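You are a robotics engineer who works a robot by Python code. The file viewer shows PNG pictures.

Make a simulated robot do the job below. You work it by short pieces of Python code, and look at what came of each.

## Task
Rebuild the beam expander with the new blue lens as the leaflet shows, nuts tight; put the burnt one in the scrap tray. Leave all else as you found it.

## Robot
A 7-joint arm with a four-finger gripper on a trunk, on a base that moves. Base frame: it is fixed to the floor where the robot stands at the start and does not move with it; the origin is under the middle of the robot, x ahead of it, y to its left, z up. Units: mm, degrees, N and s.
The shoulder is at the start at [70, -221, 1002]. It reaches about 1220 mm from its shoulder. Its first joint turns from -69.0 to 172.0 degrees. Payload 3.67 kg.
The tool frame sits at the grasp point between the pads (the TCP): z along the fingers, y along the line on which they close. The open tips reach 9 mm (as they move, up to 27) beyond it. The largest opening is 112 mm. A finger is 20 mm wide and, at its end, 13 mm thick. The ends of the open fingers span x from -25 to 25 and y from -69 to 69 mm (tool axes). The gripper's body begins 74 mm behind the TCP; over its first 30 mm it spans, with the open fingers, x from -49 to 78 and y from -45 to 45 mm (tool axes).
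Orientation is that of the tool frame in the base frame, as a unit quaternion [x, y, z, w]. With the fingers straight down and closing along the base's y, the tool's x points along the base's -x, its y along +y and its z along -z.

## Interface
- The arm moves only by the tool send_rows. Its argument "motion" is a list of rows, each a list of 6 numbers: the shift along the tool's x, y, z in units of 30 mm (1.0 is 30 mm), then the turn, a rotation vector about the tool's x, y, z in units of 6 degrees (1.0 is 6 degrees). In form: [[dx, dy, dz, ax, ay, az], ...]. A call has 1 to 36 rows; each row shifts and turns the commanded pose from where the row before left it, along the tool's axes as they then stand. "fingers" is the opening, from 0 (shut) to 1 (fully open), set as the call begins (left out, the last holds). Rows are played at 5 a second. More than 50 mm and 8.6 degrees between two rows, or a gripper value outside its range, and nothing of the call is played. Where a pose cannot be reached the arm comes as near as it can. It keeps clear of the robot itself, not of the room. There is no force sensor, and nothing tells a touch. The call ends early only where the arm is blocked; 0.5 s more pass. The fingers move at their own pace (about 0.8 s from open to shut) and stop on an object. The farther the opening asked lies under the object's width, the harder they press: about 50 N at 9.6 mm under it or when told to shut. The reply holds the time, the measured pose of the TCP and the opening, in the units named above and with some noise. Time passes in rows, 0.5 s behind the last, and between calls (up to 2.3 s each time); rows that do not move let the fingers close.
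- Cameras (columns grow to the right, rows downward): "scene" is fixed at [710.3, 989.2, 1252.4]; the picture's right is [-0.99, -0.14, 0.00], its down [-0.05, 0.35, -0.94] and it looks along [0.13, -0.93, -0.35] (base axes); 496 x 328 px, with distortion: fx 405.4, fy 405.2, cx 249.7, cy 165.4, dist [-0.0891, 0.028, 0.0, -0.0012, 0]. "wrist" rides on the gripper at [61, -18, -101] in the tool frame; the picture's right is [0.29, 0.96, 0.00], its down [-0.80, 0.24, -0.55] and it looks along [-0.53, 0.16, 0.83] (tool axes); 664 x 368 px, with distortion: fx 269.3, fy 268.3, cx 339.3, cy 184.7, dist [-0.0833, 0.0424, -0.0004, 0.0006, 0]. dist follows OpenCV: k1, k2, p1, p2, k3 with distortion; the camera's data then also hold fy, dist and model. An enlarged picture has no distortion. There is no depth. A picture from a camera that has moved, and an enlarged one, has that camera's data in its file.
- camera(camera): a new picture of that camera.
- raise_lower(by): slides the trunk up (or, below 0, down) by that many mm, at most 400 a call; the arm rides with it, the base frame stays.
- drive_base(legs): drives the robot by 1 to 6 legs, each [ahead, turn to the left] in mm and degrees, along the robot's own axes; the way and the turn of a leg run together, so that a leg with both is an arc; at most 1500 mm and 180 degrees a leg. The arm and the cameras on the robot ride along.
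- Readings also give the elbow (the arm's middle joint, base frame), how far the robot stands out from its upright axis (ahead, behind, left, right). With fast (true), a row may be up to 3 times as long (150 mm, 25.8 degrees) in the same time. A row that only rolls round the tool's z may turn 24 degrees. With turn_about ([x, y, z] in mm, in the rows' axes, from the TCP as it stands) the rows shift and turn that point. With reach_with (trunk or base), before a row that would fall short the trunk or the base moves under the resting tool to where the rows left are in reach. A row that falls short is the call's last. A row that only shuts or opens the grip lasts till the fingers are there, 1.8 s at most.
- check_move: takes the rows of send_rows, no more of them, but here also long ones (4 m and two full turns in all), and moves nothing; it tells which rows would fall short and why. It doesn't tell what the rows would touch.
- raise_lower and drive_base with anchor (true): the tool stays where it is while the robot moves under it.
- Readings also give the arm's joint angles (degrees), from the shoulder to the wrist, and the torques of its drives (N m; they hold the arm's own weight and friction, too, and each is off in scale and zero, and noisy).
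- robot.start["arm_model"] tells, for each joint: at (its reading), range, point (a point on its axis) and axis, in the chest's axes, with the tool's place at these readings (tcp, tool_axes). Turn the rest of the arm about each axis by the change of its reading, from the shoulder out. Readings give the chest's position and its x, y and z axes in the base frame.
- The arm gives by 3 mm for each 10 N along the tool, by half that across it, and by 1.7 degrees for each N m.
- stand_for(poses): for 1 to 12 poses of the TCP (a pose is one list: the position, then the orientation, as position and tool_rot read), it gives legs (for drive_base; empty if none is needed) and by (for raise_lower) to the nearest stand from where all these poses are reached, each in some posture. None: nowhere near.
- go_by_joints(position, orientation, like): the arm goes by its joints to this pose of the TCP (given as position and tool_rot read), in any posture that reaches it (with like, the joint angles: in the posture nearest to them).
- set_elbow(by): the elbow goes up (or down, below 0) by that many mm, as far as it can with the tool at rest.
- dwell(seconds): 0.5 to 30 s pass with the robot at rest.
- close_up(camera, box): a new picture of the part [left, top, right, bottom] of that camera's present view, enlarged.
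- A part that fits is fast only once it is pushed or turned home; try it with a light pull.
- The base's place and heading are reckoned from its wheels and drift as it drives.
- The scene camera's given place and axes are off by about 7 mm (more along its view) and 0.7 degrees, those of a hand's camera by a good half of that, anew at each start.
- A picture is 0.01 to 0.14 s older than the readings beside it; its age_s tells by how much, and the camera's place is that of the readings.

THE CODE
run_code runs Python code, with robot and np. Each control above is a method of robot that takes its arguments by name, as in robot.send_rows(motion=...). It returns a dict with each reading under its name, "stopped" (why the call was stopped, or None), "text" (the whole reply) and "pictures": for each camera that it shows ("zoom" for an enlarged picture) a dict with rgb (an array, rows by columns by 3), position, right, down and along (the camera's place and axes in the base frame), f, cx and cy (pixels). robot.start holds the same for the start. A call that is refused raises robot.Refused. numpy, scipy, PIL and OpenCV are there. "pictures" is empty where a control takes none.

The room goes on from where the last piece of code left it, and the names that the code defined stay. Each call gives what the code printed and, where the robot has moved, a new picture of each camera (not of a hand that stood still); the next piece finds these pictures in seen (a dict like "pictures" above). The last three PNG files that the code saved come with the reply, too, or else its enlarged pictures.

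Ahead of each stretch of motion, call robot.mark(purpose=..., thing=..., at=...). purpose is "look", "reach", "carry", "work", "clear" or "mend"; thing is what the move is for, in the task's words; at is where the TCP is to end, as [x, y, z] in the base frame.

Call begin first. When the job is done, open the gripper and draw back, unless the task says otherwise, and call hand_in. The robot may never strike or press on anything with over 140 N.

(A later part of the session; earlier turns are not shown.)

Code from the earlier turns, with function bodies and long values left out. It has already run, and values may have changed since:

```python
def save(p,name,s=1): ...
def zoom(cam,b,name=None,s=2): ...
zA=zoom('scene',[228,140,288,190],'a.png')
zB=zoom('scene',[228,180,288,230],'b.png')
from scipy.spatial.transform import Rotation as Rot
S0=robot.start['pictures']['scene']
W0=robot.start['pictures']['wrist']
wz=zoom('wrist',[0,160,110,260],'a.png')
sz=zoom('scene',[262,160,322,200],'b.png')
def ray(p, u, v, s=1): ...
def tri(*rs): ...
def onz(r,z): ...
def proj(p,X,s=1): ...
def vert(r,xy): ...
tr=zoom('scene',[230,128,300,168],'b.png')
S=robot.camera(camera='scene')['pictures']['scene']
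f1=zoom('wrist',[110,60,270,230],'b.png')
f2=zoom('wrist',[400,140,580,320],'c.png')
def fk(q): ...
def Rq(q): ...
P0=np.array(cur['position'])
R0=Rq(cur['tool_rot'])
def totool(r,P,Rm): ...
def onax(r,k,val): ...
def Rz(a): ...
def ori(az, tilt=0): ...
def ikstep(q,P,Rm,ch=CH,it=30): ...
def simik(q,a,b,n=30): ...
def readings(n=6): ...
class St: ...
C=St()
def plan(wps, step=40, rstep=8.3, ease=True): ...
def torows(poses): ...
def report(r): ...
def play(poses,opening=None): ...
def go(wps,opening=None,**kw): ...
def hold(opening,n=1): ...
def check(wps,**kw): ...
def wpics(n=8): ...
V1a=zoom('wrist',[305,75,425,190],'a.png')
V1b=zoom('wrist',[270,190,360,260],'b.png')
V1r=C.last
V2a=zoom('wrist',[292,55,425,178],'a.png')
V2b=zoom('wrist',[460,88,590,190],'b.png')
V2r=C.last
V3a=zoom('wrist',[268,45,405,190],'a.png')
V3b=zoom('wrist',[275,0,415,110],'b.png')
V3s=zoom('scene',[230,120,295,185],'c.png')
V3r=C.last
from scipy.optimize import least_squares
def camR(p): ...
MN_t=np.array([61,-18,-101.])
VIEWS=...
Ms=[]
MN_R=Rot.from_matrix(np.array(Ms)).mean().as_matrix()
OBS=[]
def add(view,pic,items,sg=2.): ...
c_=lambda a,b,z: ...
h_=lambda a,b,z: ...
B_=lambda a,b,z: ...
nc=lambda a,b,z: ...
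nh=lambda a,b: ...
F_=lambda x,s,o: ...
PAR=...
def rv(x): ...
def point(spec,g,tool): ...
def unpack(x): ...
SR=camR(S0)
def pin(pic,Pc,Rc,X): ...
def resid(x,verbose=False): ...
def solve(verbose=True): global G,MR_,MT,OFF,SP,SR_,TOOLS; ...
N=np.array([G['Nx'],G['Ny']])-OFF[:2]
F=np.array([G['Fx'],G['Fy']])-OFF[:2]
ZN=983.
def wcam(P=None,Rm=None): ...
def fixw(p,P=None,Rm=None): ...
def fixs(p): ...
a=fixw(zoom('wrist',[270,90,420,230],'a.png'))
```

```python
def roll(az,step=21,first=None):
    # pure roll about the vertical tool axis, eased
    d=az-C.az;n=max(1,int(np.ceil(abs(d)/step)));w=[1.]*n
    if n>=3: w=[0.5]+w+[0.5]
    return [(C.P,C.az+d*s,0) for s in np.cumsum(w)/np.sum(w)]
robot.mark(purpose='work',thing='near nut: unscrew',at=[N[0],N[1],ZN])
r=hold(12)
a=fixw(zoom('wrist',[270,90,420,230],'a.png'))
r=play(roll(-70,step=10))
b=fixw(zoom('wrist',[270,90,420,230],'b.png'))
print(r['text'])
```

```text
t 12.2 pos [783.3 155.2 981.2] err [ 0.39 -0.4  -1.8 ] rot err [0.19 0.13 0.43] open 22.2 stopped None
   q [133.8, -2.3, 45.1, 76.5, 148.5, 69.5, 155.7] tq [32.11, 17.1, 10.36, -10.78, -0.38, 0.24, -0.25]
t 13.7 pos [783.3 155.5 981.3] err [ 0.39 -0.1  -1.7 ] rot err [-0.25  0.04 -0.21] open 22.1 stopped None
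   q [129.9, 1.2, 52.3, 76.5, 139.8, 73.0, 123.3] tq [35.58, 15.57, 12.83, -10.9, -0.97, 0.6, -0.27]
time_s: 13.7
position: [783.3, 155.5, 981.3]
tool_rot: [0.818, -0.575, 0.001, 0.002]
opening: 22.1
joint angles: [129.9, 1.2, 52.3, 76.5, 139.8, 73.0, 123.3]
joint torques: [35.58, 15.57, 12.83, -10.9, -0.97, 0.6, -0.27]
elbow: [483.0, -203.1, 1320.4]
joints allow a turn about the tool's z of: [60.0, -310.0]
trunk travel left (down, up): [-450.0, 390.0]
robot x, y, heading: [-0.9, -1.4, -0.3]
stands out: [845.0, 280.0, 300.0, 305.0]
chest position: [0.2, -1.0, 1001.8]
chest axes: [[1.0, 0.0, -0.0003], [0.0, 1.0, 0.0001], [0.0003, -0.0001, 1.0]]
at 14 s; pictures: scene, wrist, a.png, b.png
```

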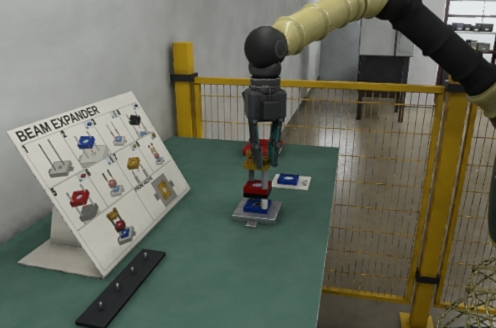

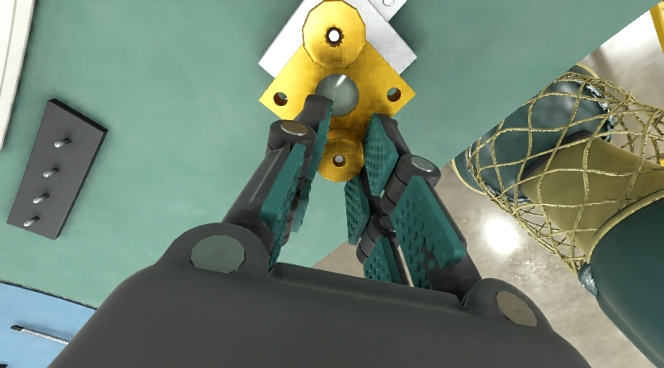

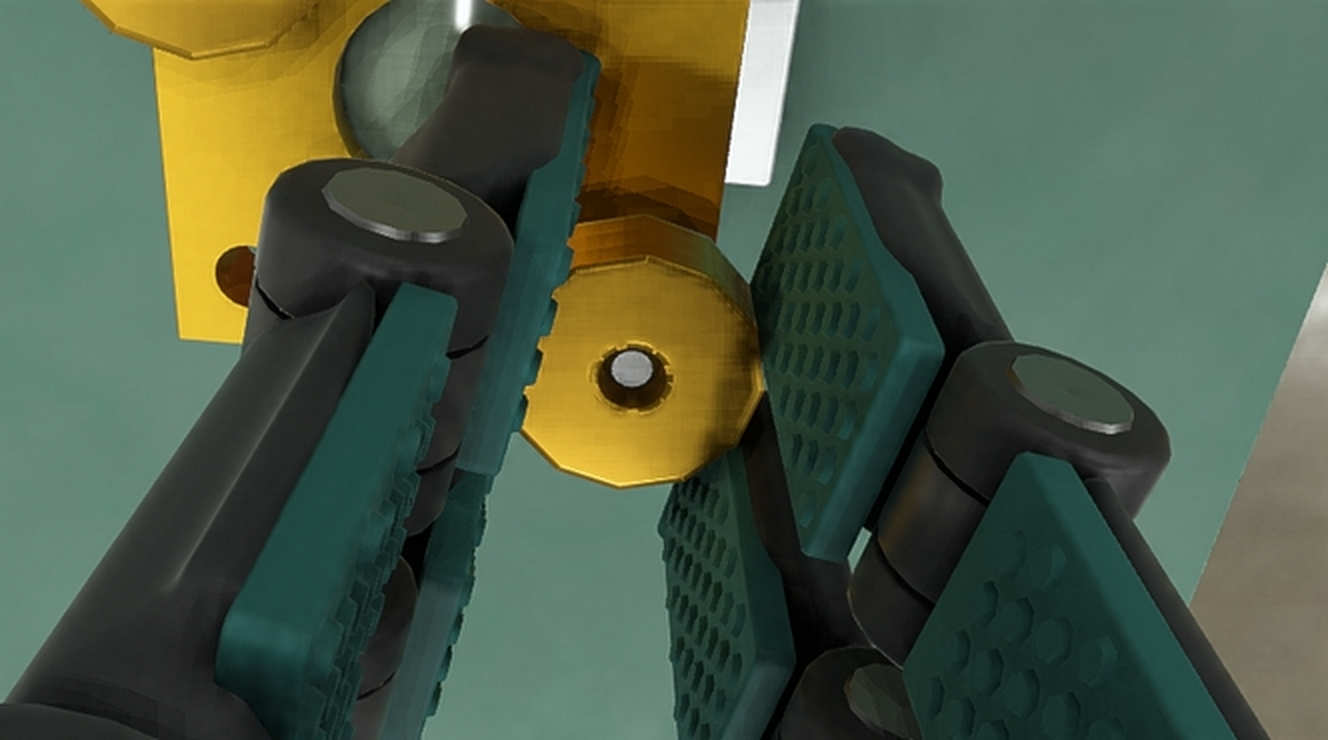

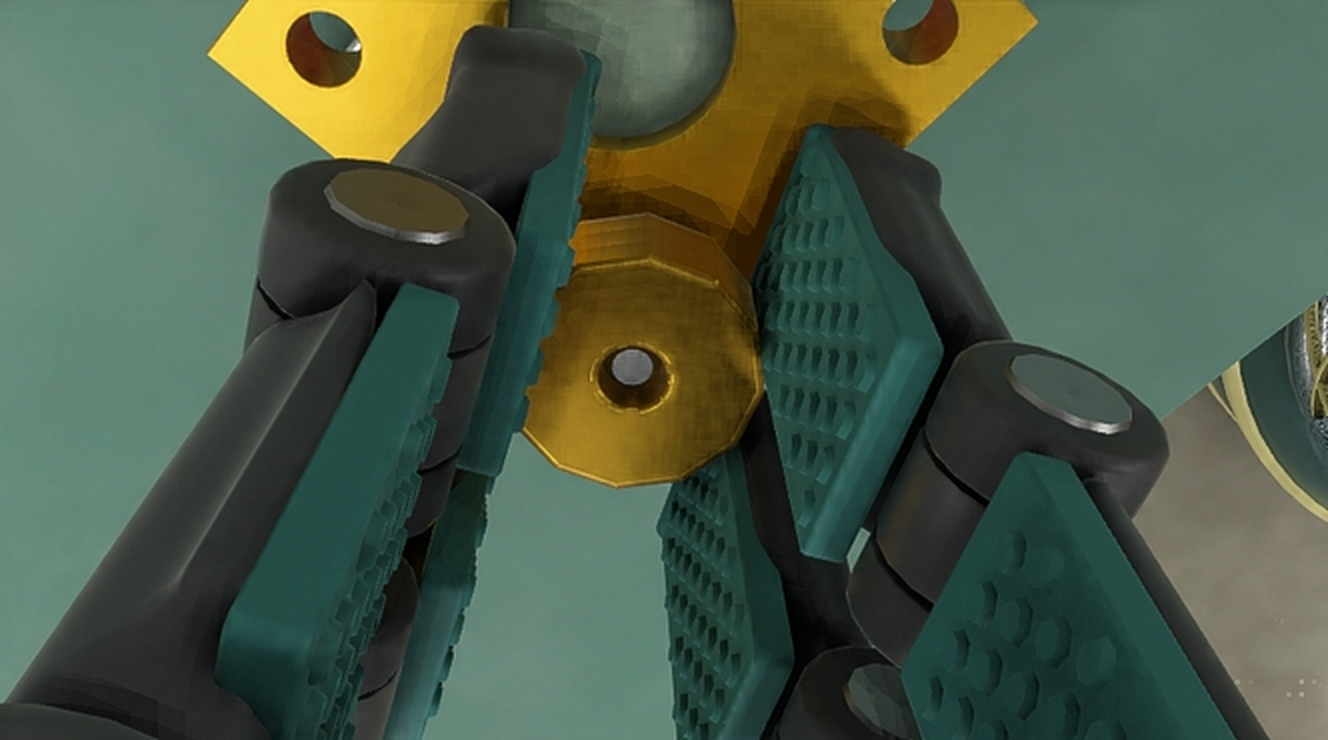

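```python
r=play(roll(212))
a=fixw(zoom('wrist',[270,90,420,230],'a.png'));b=fixs(zoom('scene',[230,120,295,185],'b.png'));c=fixw(zoom('wrist',[310,135,372,185],'c.png'))
print(r['text'])
```

```text
t 17.2 pos [782.5 154.7 981.7] err [-0.41 -0.9  -1.3 ] rot err [ 0.14 -0.08  0.05] open 22.1 stopped None
   q [107.1, 9.7, 88.1, 76.7, 106.1, 94.5, -144.5] tq [36.45, 6.54, 19.7, -3.79, -0.83, 0.8, -0.28]
time_s: 17.2
position: [782.5, 154.7, 981.7]
tool_rot: [-0.276, 0.961, 0.001, 0.001]
opening: 22.1
joint angles: [107.1, 9.7, 88.1, 76.7, 106.1, 94.5, -144.5]
joint torques: [36.45, 6.54, 19.7, -3.79, -0.83, 0.8, -0.28]
elbow: [564.0, -273.2, 1151.5]
joints allow a turn about the tool's z of: [340.0, -20.0]
trunk travel left (down, up): [-450.0, 390.0]
robot x, y, heading: [-0.9, -1.4, -0.3]
stands out: [837.0, 280.0, 300.0, 351.0]
chest position: [-0.0, -1.0, 1001.9]
chest axes: [[1.0, 0.0, -0.0001], [0.0, 1.0, 0.0001], [0.0001, -0.0001, 1.0]]
at 17 s; pictures: scene, wrist, a.png, b.png, c.png
```

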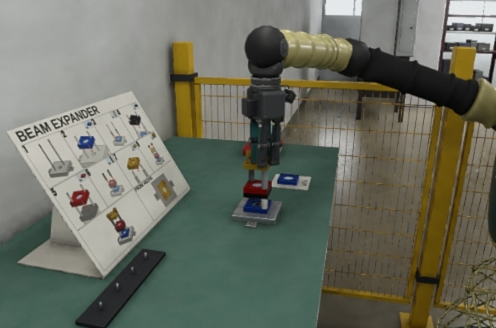

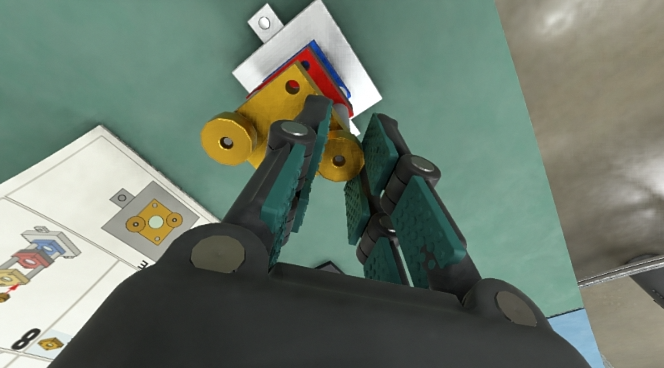

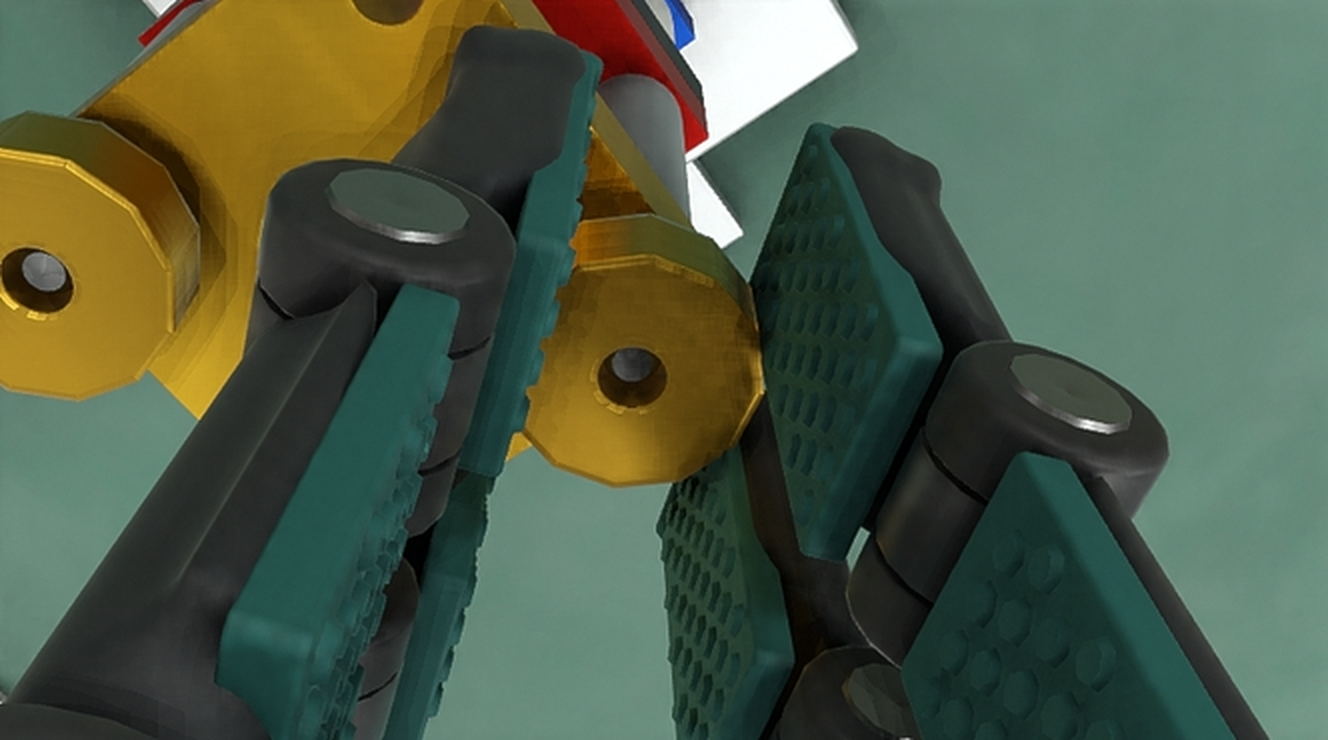

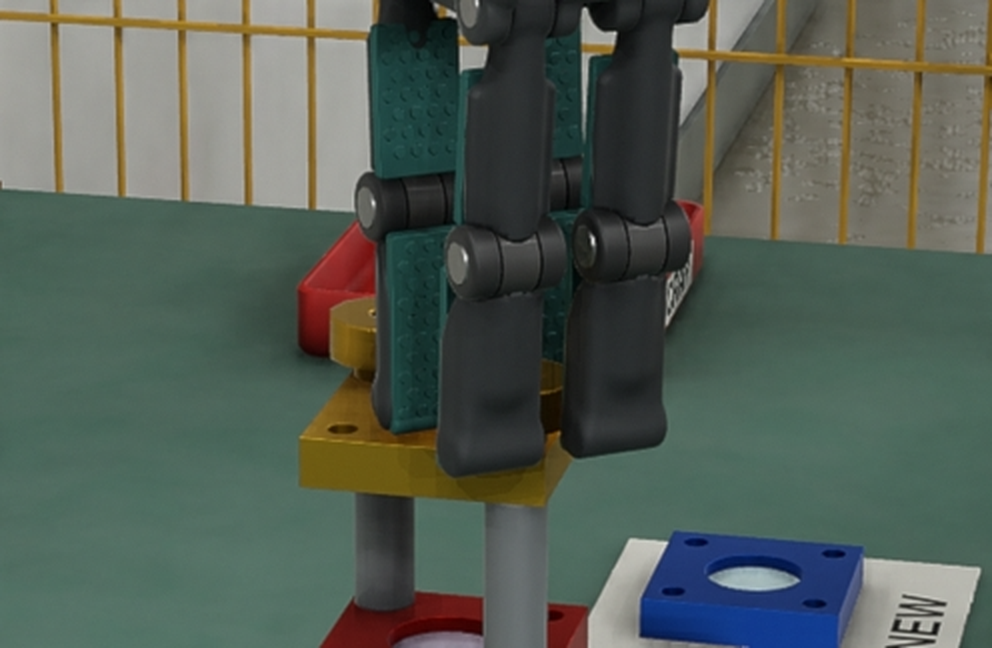

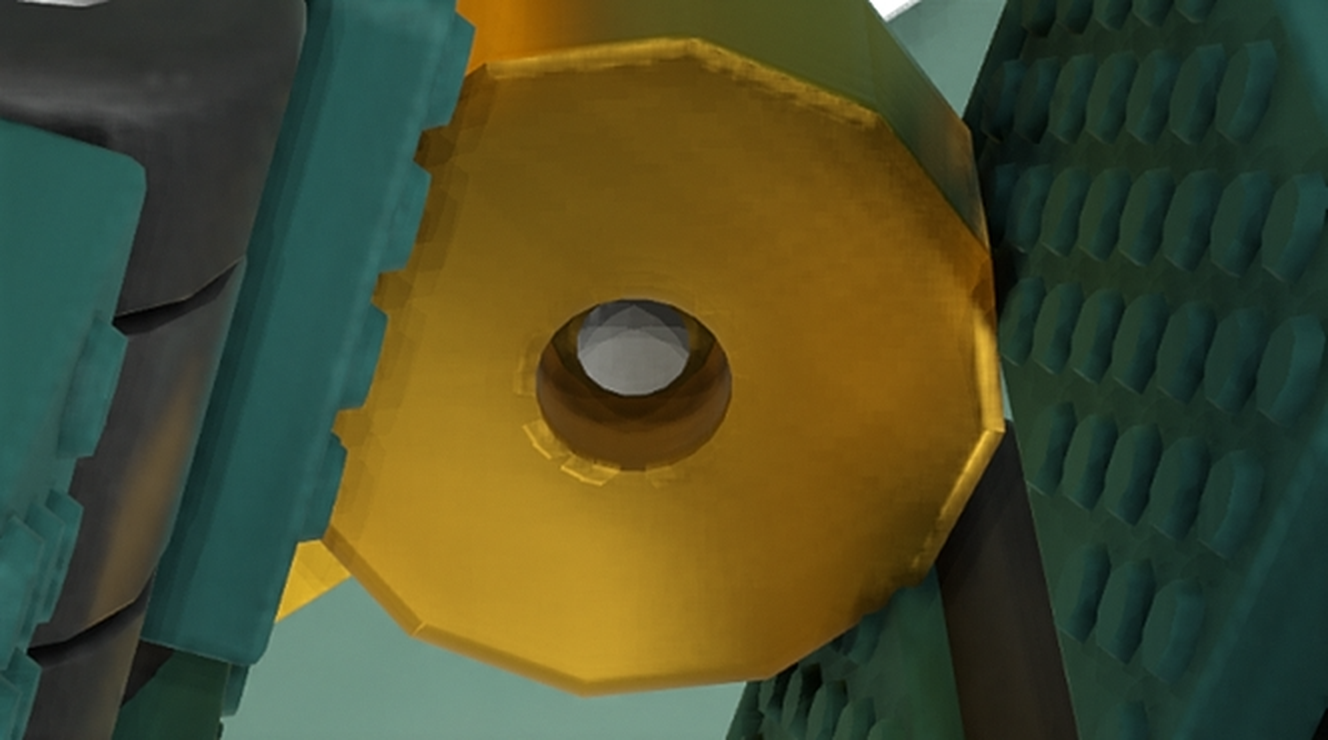

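```python
NB=[310,135,372,185]
r=go([((*N,ZN+4),C.az,0)])
c2=fixw(zoom('wrist',NB,'c.png'))
```

```text
t 17.6 pos [782.5 154.7 981.7] err [-0.41 -0.9  -5.3 ] rot err [ 0.14 -0.08  0.05] open 22.1 stopped None
   q [107.1, 9.7, 88.1, 76.8, 106.2, 94.6, -144.5] tq [41.45, 9.25, 24.97, -5.64, -0.8, 0.49, -0.34]
at 18 s; pictures: scene, wrist, c.png
```

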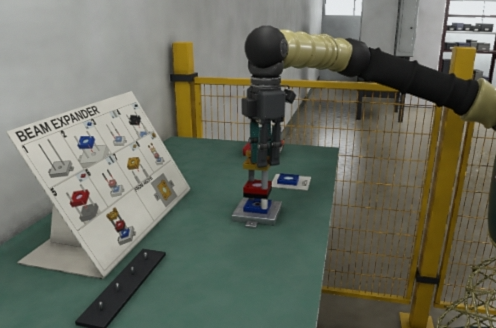

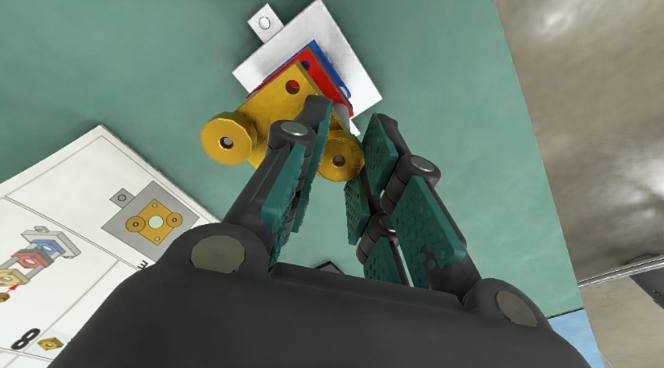

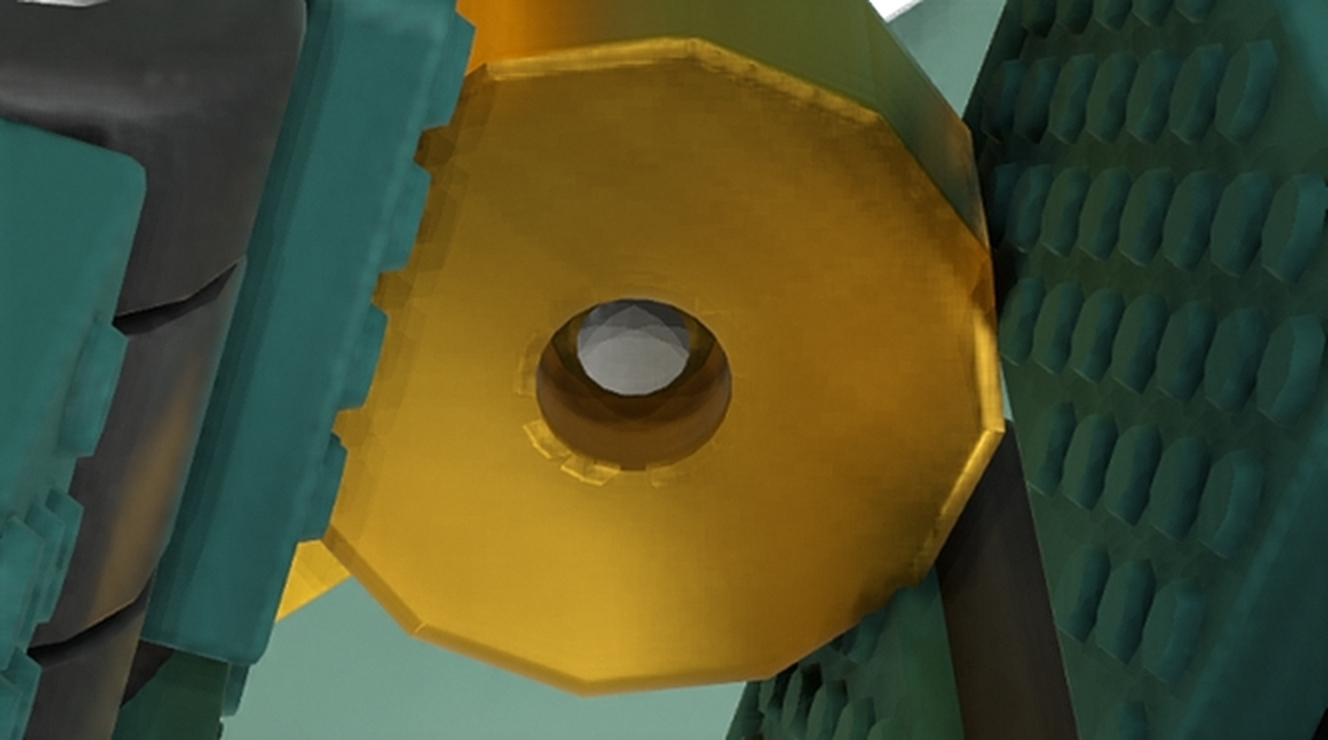

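```python
def stroke_off(XY,z,pull=3,az0=-108,az1=212):
    r=play([(np.array([*XY,z]),C.az,0)],34)
    r=play(roll(az0,step=23))
    r=hold(12)
    C0=C.P.copy();Pn=np.array([*XY,z+pull])
    ps=[(Pn,C.az+7,0)]
    d=az1-(C.az+7);n=int(np.ceil(d/22));w=[1.]*n+[0.5]
    ps+=[(Pn,C.az+7+d*s,0) for s in np.cumsum(w)/np.sum(w)]
    return play(ps)
r=stroke_off(N,ZN+1)
c2=fixw(zoom('wrist',NB,'c.png'))
```

```text
t 18.4 pos [783.7 154.  983.9] err [ 0.79 -1.6  -0.1 ] rot err [ 0.14 -0.08  0.05] open 34.5 stopped None
   q [107.2, 9.7, 88.1, 76.6, 106.2, 94.6, -144.6] tq [36.6, 5.41, 20.04, -3.79, -0.16, 0.58, -0.31]
t 21.9 pos [782.4 155.4 983. ] err [-0.51 -0.2  -1.  ] rot err [-0.07  0.09 -0.07] open 34.5 stopped None
   q [133.6, -2.0, 45.7, 76.4, 147.9, 69.8, 156.5] tq [33.39, 16.96, 10.02, -10.05, -0.34, 0.64, -0.26]
t 22.7 pos [783.5 155.2 983.2] err [ 0.59 -0.4  -0.8 ] rot err [0.09 0.07 0.02] open 22.4 stopped None
   q [133.6, -1.9, 45.7, 76.5, 147.8, 69.7, 156.5] tq [32.97, 15.91, 9.55, -10.69, -0.59, 0.82, -0.23]
t 26.6 pos [783.1 155.4 982.5] err [ 0.19 -0.2  -4.5 ] rot err [-0.05 -0.25  0.41] open 22.1 stopped None
   q [107.0, 9.6, 88.5, 76.7, 105.8, 95.1, -145.0] tq [41.36, 10.44, 24.1, -6.32, -1.4, 0.59, -0.29]
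at 27 s; pictures: scene, wrist, c.png
```

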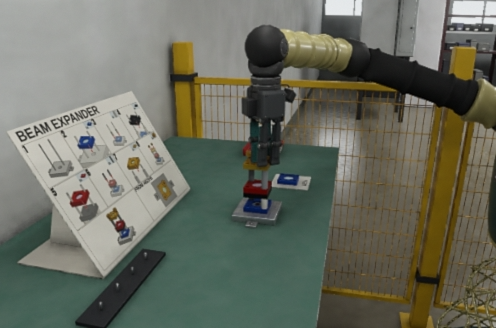

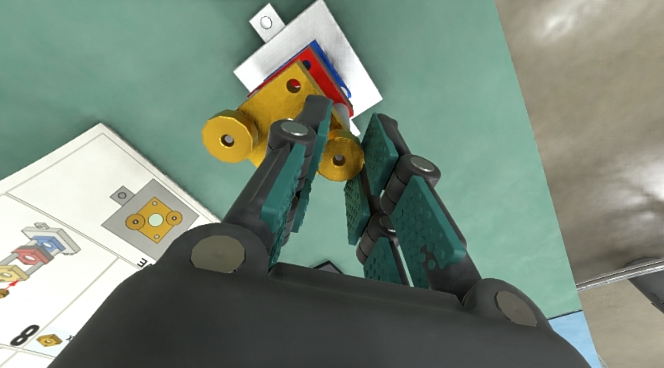

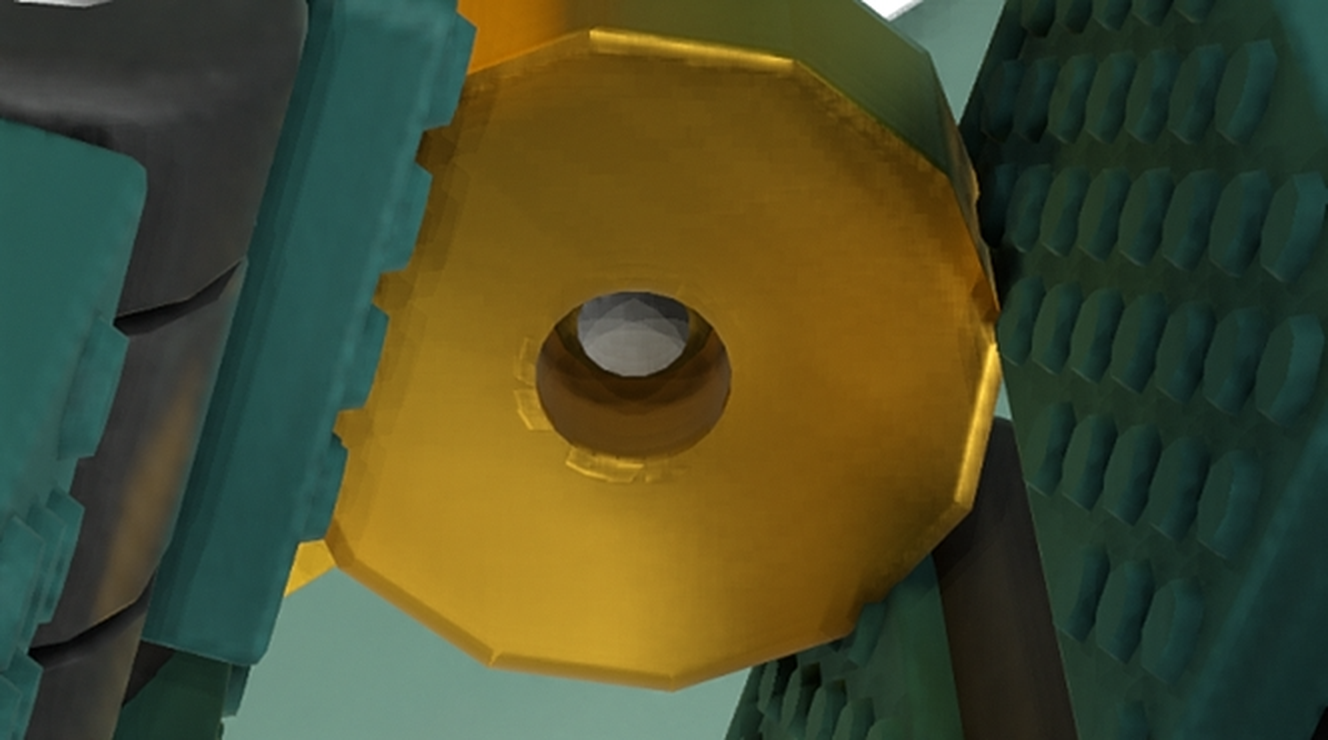

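```python
r=stroke_off(N,ZN+2)
c2=fixw(zoom('wrist',NB,'c.png'))
```

```text
t 27.4 pos [783.1 156.1 985. ] err [0.19 0.5  0.  ] rot err [-0.08 -0.14  0.05] open 34.3 stopped None
   q [107.1, 9.5, 88.4, 76.3, 105.9, 95.1, -144.7] tq [36.03, 4.58, 19.95, -3.4, -0.15, 0.68, -0.26]
t 31.0 pos [783.4 154.8 983.7] err [ 0.49 -0.8  -1.3 ] rot err [0.21 0.29 0.02] open 34.3 stopped None
   q [132.8, -1.1, 47.2, 76.3, 146.2, 70.5, 157.4] tq [33.64, 15.41, 10.88, -9.74, -0.16, 0.54, -0.36]
t 31.5 pos [781.9 155.3 983.9] err [-1.01 -0.3  -1.1 ] rot err [0.19 0.13 0.02] open 22.6 stopped None
   q [132.9, -1.1, 47.2, 76.4, 146.2, 70.5, 157.5] tq [32.68, 15.19, 11.59, -9.95, -0.17, 0.63, -0.35]
t 35.3 pos [781.4 155.1 984.3] err [-1.51 -0.5  -3.7 ] rot err [0.16 0.28 0.41] open 22.6 stopped None
   q [106.9, 9.6, 88.8, 76.5, 105.9, 95.3, -144.9] tq [39.99, 8.95, 22.52, -5.21, -1.25, 0.64, -0.22]
at 35 s; pictures: scene, wrist, c.png
```

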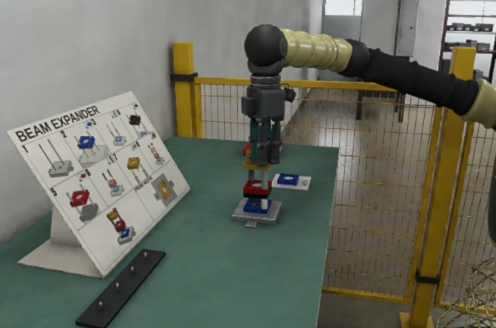

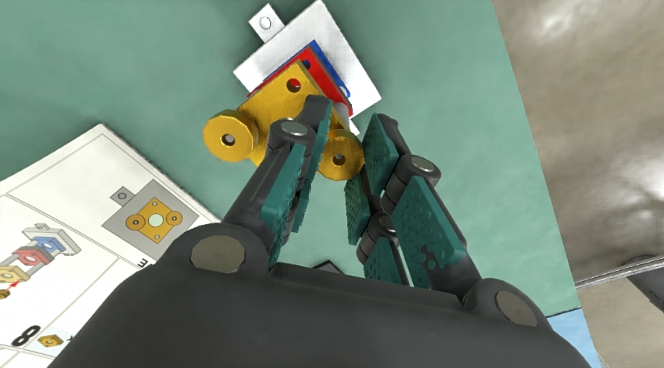

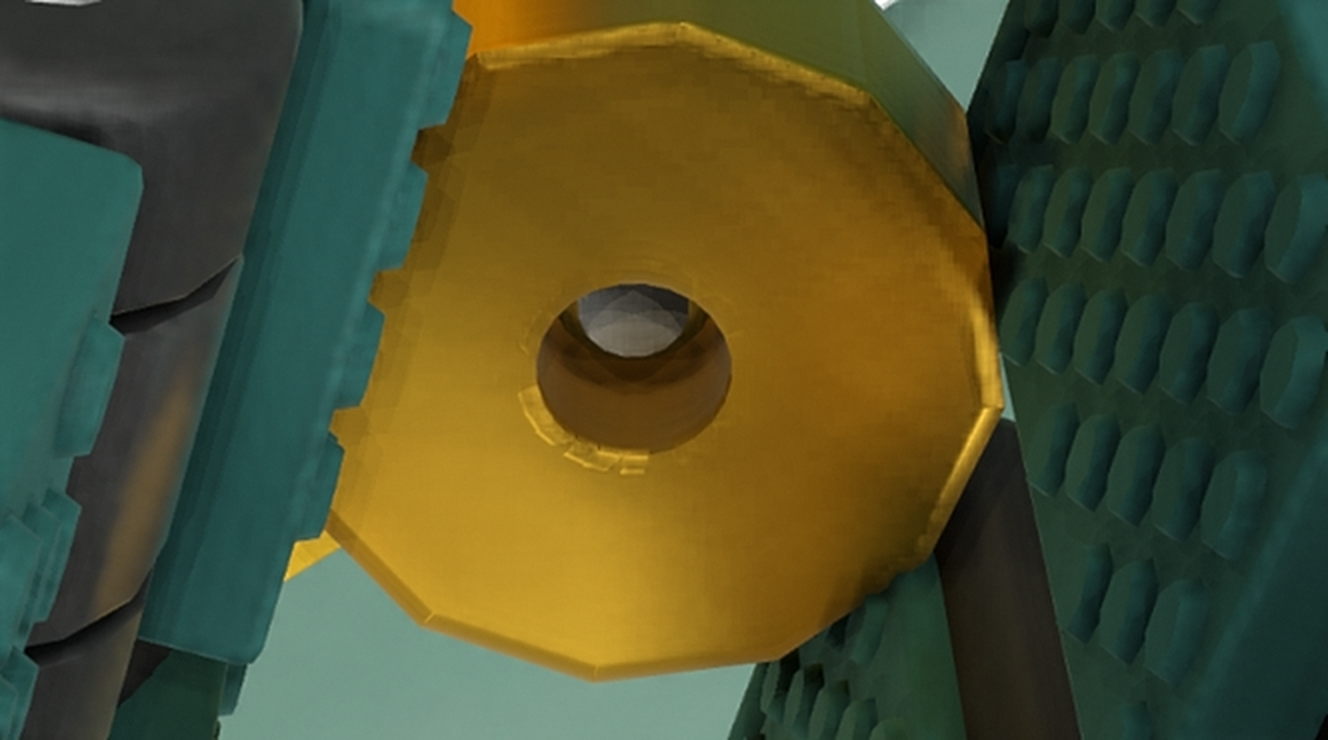

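```python
r=stroke_off(N,ZN+2.8)
c2=fixw(zoom('wrist',NB,'c.png'))
```

```text
t 36.0 pos [781.8 154.7 984.2] err [-1.11 -0.9  -1.6 ] rot err [ 0.22  0.06 -0.06] open 33.5 stopped None
   q [106.9, 9.6, 88.7, 76.4, 105.9, 95.2, -144.6] tq [36.87, 5.16, 20.16, -3.65, -0.21, 0.58, -0.19]
t 39.7 pos [783.  154.5 984.5] err [ 0.09 -1.1  -1.3 ] rot err [ 0.16 -0.03  0.02] open 33.5 stopped None
   q [132.7, -1.1, 47.5, 76.2, 145.7, 70.7, 157.6] tq [33.03, 14.68, 11.43, -9.99, -0.44, 0.72, -0.28]
t 40.2 pos [783.  155.2 984.9] err [ 0.09 -0.4  -0.9 ] rot err [0.   0.   0.02] open 22.5 stopped None
   q [132.8, -1.1, 47.5, 76.3, 145.7, 70.7, 157.6] tq [33.24, 16.44, 10.27, -10.92, -0.66, 0.31, -0.43]
t 44.0 pos [782.2 155.3 986.2] err [-0.71 -0.3  -2.6 ] rot err [0.19 0.17 0.41] open 22.5 stopped None
   q [106.7, 9.6, 89.2, 76.4, 105.7, 95.6, -144.9] tq [40.24, 9.28, 23.3, -5.36, -1.14, 0.67, -0.26]
at 44 s; pictures: scene, wrist, c.png
```

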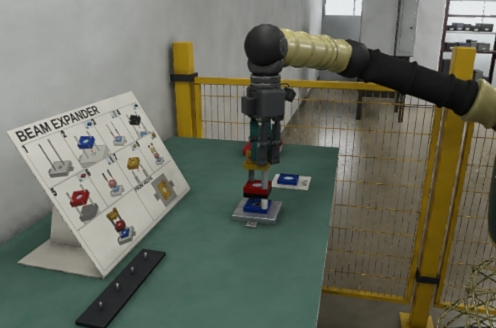

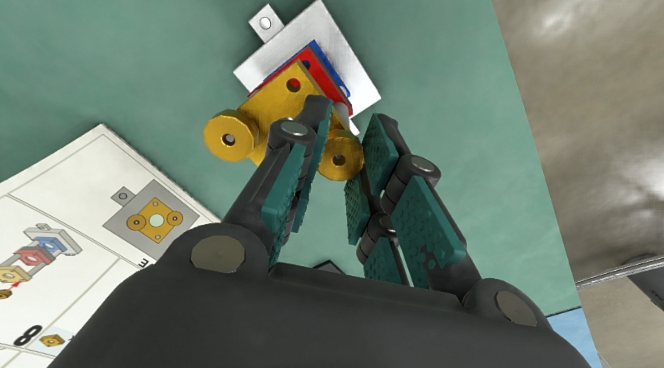

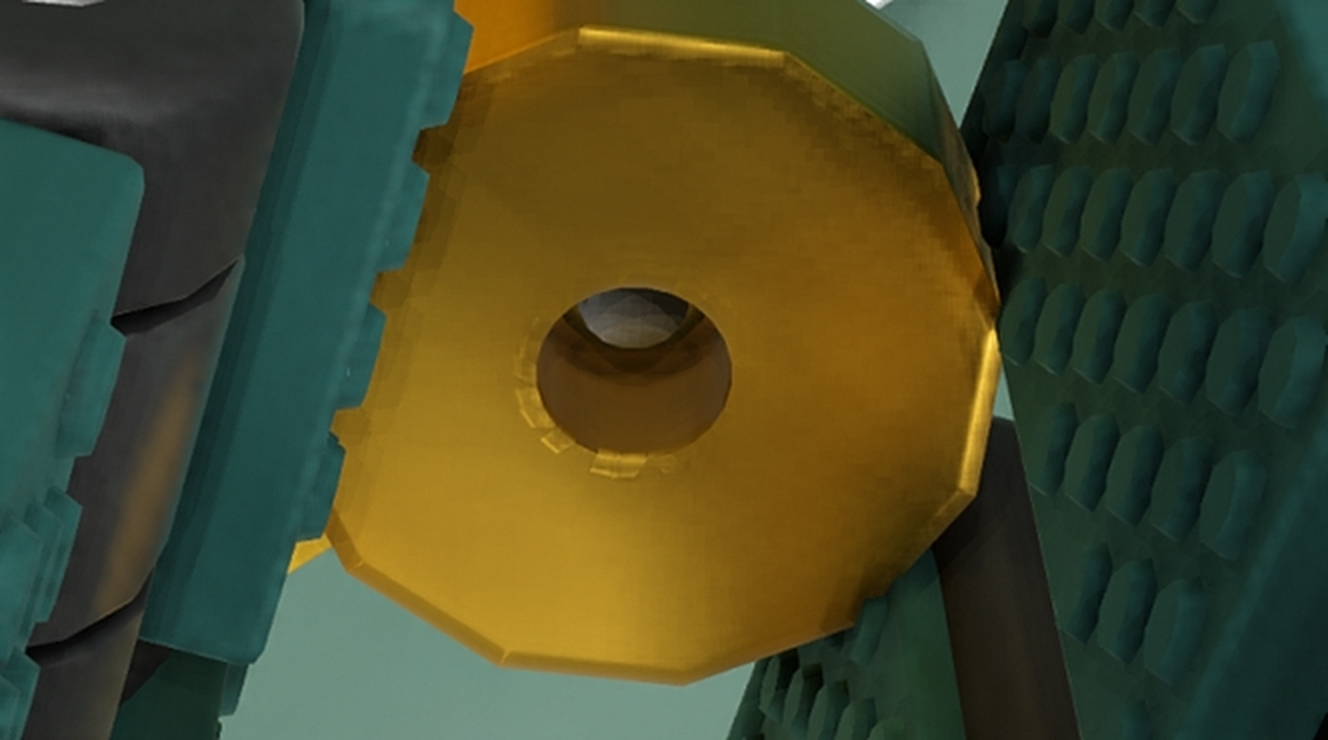

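```python
def pulled(r):
    tq=r['joint torques'];return (tq[0]-36.5)/4+(tq[1]-5.2)/4+(tq[2]-20)/3.3-(tq[3]+3.7)/1.7,r['position'][2]-C.P[2]
nN=4
for k in range(2):
    r=stroke_off(N,ZN+0.9*nN);nN+=1
    s,dz=pulled(r);print('stroke',nN,'pull score',s,dz)
    c2=fixw(zoom('wrist',NB,'c%d.png'%k))
    if r['stopped'] or s<2: break
```

```text
t 44.6 pos [783.8 154.3 986.4] err [ 0.89 -1.3  -0.2 ] rot err [ 0.22  0.06 -0.06] open 33.8 stopped None
   q [106.7, 9.6, 89.1, 76.3, 105.7, 95.5, -144.6] tq [37.01, 5.14, 20.05, -2.98, -0.2, 0.62, -0.24]
t 48.3 pos [782.5 155.6 984.6] err [-0.41  0.   -2.  ] rot err [0.03 0.16 0.02] open 33.8 stopped None
   q [132.5, -0.7, 48.1, 76.4, 145.1, 71.1, 158.1] tq [33.1, 14.98, 11.59, -10.55, -0.22, 0.8, -0.25]
t 48.8 pos [782.1 156.6 985.4] err [-0.81  1.   -1.2 ] rot err [0.03 0.16 0.02] open 22.4 stopped None
   q [132.5, -0.7, 48.2, 76.3, 145.1, 71.1, 158.0] tq [32.75, 12.82, 11.08, -8.63, 0.06, 0.46, -0.29]
t 52.6 pos [781.5 155.3 989.8] err [-1.41 -0.3   0.2 ] rot err [ 0.    0.   -0.06] open 22.4 stopped None
   q [106.8, 9.5, 89.3, 76.3, 105.6, 95.9, -144.5] tq [36.82, 6.27, 20.07, -3.9, -0.09, 0.55, -0.3]
stroke 5 pull score 0.4863591800356505 0.1999999999999318
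at 53 s; pictures: scene, wrist, c0.png
```

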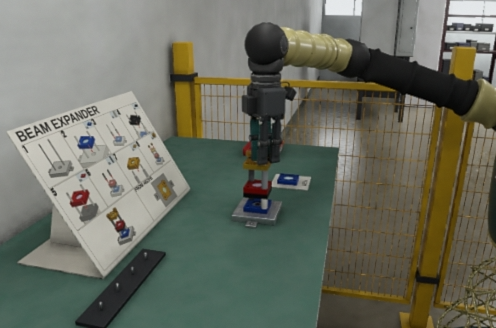

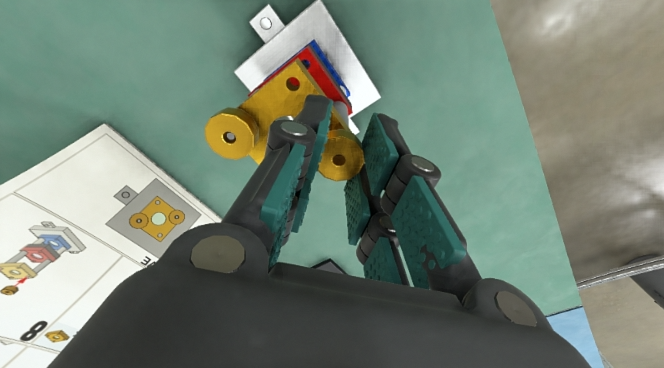

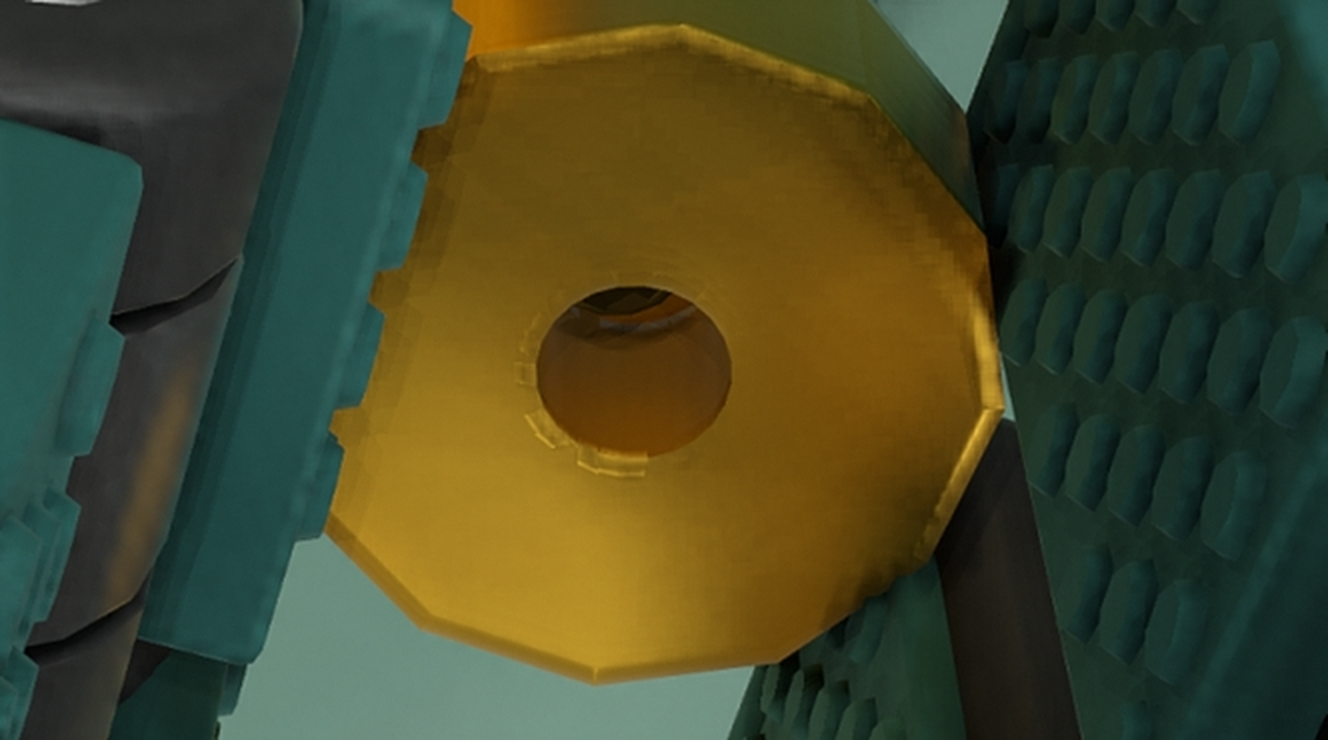

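```python
ZT=820.1
Sf=fixs(S)
for n,u,v in [('edge',339,148),('edge',318,327),('leaf',103,277.5),('leaf',190,190)]: print(n,onz(ray(Sf,u,v),ZT))
trf=fixs(tr);print('tray',[onz(ray(trf,u,v,2),ZT) for u,v in [(180,432),(668,465),(757,285)]])
c=onz(ray(trf,668,465,2),ZT);print('tray rim',vert(ray(trf,668,373,2),c[:2]))
def path(wps,acc=14.,vmax=44.):
    # wps: (P,az,tilt,v,r): v = mm per row on the leg that leads there, r = rounding of that corner
    K=44/8.2
    pts=[np.r_[C.P,C.az,C.t]]+[np.r_[np.array(w[0],float),w[1],w[2]] for w in wps]
    vs=[w[3] for w in wps];rs=[0]+[w[4] if len(w)>4 else 0 for w in wps];rs[-1]=0
    L=[max(np.linalg.norm((pts[i+1]-pts[i])[:3]),1e-6) for i in range(len(wps))]
    X=[];V=[]
    fa=[min(rs[i]/L[i],0.5 if rs[i+1]>0 else 0.9) for i in range(len(L))];fb=[min(rs[i+1]/L[i],0.5 if rs[i]>0 else 0.9) for i in range(len(L))]
    for i in range(len(L)):
        a=pts[i]+(pts[i+1]-pts[i])*fa[i];b=pts[i+1]-(pts[i+1]-pts[i])*fb[i]
        for s in np.linspace(0,1,200,endpoint=False): X.append(a+(b-a)*s);V.append(vs[i])
        if i+1<len(L) and fb[i]>0:
            c=pts[i+1]+(pts[i+2]-pts[i+1])*fa[i+1]
            for s in np.linspace(0,1,100,endpoint=False): X.append((1-s)**2*b+2*s*(1-s)*pts[i+1]+s*s*c);V.append(max(vs[i],vs[i+1]))
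    X.append(pts[-1]);V.append(vs[-1]);X=np.array(X);V=np.array(V,float)
    D=np.diff(X,axis=0);dp=np.linalg.norm(D[:,:3],axis=1);ds=np.maximum(np.maximum(dp,K*np.linalg.norm(D[:,3:],axis=1)),1e-9)
    lim=np.minimum(vmax,V[:-1]*ds/np.maximum(dp,1e-12));v=np.r_[lim,lim[-1]];v[1:]=np.minimum(v[1:],lim);v[0]=v[-1]=0
    for i in range(len(ds)): v[i+1]=min(v[i+1],np.sqrt(v[i]**2+2*acc*ds[i]))
    for i in range(len(ds)-1,-1,-1): v[i]=min(v[i],np.sqrt(v[i+1]**2+2*acc*ds[i]))
    T=np.r_[0,np.cumsum(2*ds/np.maximum(v[:-1]+v[1:],1e-9))];n=max(1,int(np.ceil(T[-1])))
    ts=np.linspace(0,T[-1],n+1)[1:];Y=np.stack([np.interp(ts,T,X[:,k]) for k in range(5)],1)
    return [(y[:3].copy(),float(y[3]),float(y[4])) for y in Y]
def chk(poses):
    rows=torows(poses);A=np.array(rows);print(len(rows),'rows; max step',np.linalg.norm(A[:,:3],axis=1).max()*30,np.linalg.norm(A[:,3:],axis=1).max()*6,robot.check_move(motion=rows[:36])['text'])
PN=np.array([812.,5]);PF=np.array([812.,-55])
ps=path([((*N,1022),205,0,10,14),((*PN,1015),110,0,44,60),((*PN,868),62,0,44,5),((*PN,849.6),62,0,6)])
chk(ps)
for p in ps: print(p[0],round(p[1],1))
```

```text
edge [ 567.42 -430.83  820.1 ]
edge [667.28 503.61 820.1 ]
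leaf [1047.53  426.03  820.1 ]
leaf [998.84  12.05 820.1 ]
tray [array([ 900.6 , -302.25,  820.1 ]), array([ 782.29, -290.88,  820.1 ]), array([ 769.14, -441.83,  820.1 ])]
tray rim [ 782.71 -290.85  842.89]
25 rows; max step 24.70967917363862 8.06846666894322 every row is in reach
[782.91 155.6  995.3 ] 210.8
[ 782.91  155.6  1005.14] 208.6
[ 783.12  154.51 1014.71] 205.9
[ 784.3   148.41 1020.59] 200.7
[ 786.54  136.82 1021.13] 193.2
[ 789.01  124.03 1020.53] 185.1
[ 791.48  111.24 1019.94] 177.0
[ 793.95   98.45 1019.34] 169.0
[ 796.42   85.66 1018.75] 160.9
[ 798.89   72.87 1018.15] 152.8
[ 801.35   60.11 1017.5 ] 144.7
[ 803.7    47.95 1015.72] 136.7
[ 805.88   36.7  1012.22] 128.6
[ 807.84   26.55 1006.64] 120.5
[809.53  17.78 998.48] 112.5
[810.88  10.78 986.97] 104.4
[811.77   6.19 970.9 ] 96.3
[812.     5.   948.44] 88.3
[812.     5.   923.73] 80.2
[812.     5.   899.25] 72.2
[812.     5.   880.32] 66.0
[812.     5.   867.81] 62.4
[812.     5.   860.12] 62.0
[812.     5.   854.22] 62.0
[812.    5.  849.6] 62.0
at 53 s; pictures: scene, wrist
```

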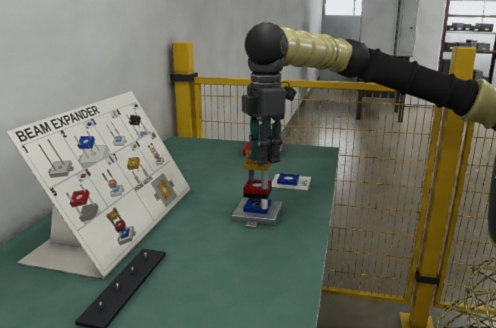

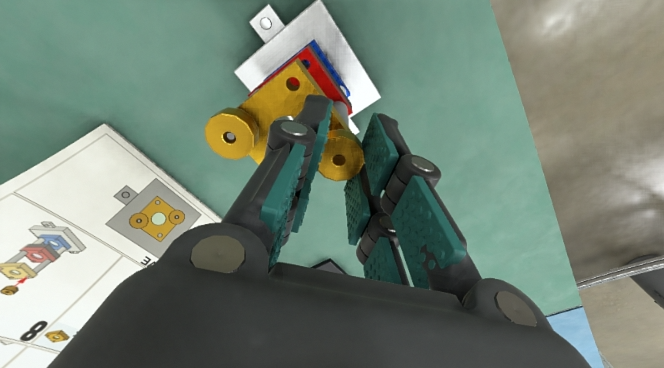

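```python
PN=np.array([830.,-25]);PF=np.array([830.,-85])
robot.mark(purpose='carry',thing='near nut: park on the table',at=[*PN,849.6])
ps=path([((*N,1022),205,0,10,14),((*PN,1012),110,0,44,60),((*PN,866),55,0,44,5),((*PN,850.5),55,0,6)])
r=play(ps)
c2=fixw(zoom('wrist',[270,90,420,230],'a.png'))
uv=proj(Sf,[*PN,830])[0];b=fixs(zoom('scene',[uv[0]-30,uv[1]-25,uv[0]+30,uv[1]+15],'b.png'))
```

```text
t 57.8 pos [831.3 -26.7 848.2] err [ 1.3 -1.7 -2.3] rot err [0.15 0.21 0.38] open 22.4 stopped None
   q [108.3, 24.0, 70.2, 84.7, 108.2, 80.0, 0.8] tq [37.32, 1.01, 21.21, -4.84, -0.26, 0.63, -0.27]
at 58 s; pictures: scene, wrist, a.png, b.png
```

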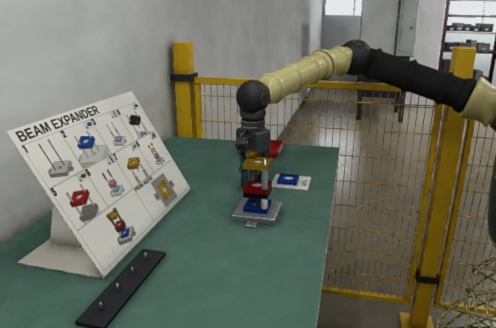

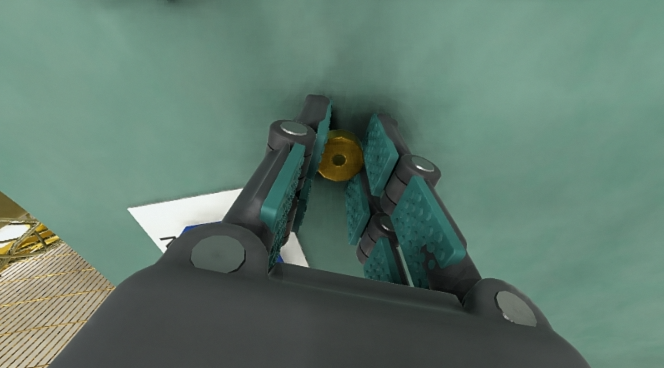

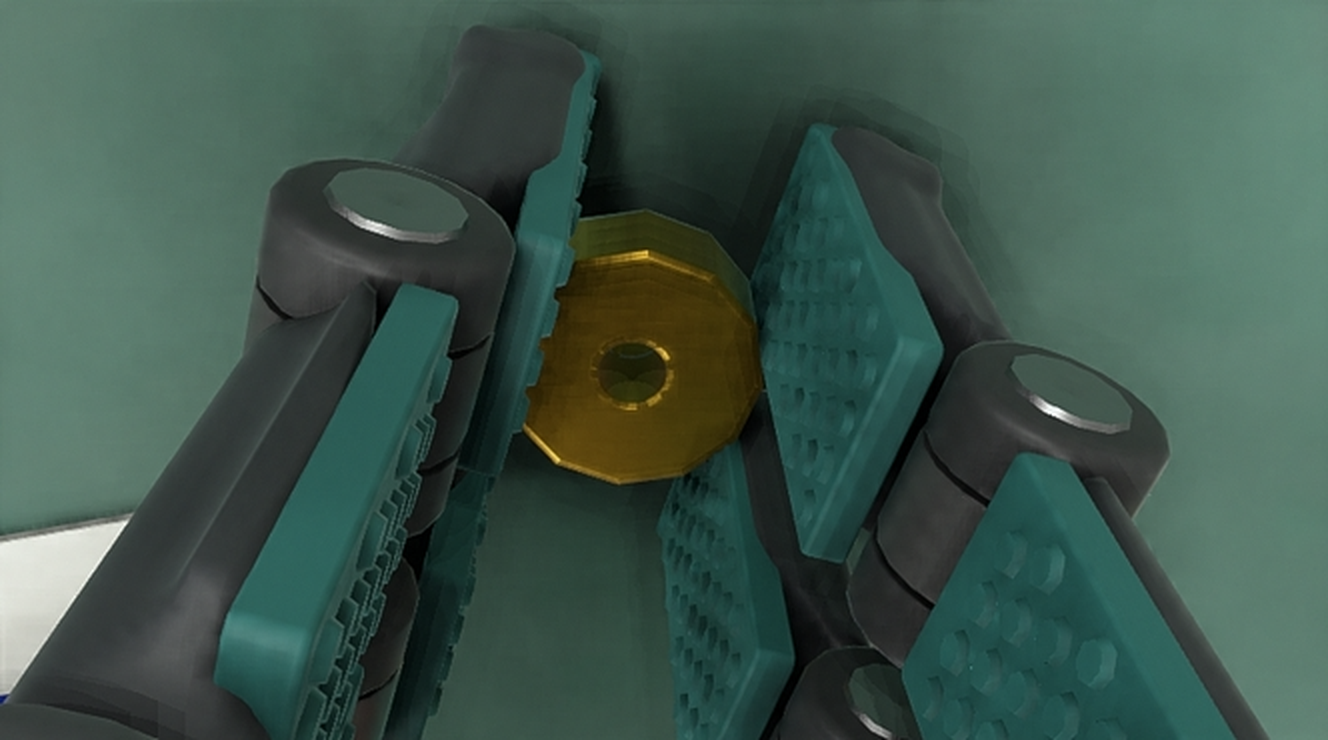

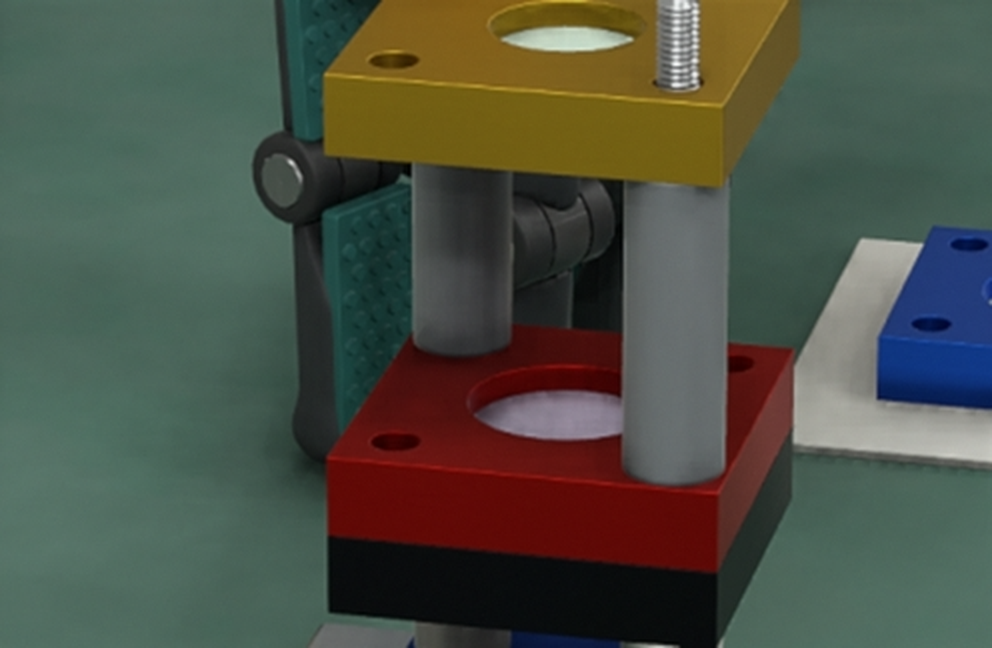

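```python
robot.mark(purpose='clear',thing='near nut',at=[*PN,900])
r=hold(36)
c2=fixw(zoom('wrist',[270,90,420,230],'a.png'))
PARK={'nutN':dict(P=C.P.copy(),az=C.az,pic=c2)}
```

```text
t 58.4 pos [831.7 -26.7 847.7] err [ 1.7 -1.7 -2.8] rot err [-0.05  0.1  -0.23] open 35.4 stopped None
   q [108.3, 23.9, 70.1, 84.6, 108.3, 79.9, 1.3] tq [36.91, 0.0, 20.22, -4.6, -0.28, 0.56, -0.29]
at 58 s; pictures: scene, wrist, a.png
```

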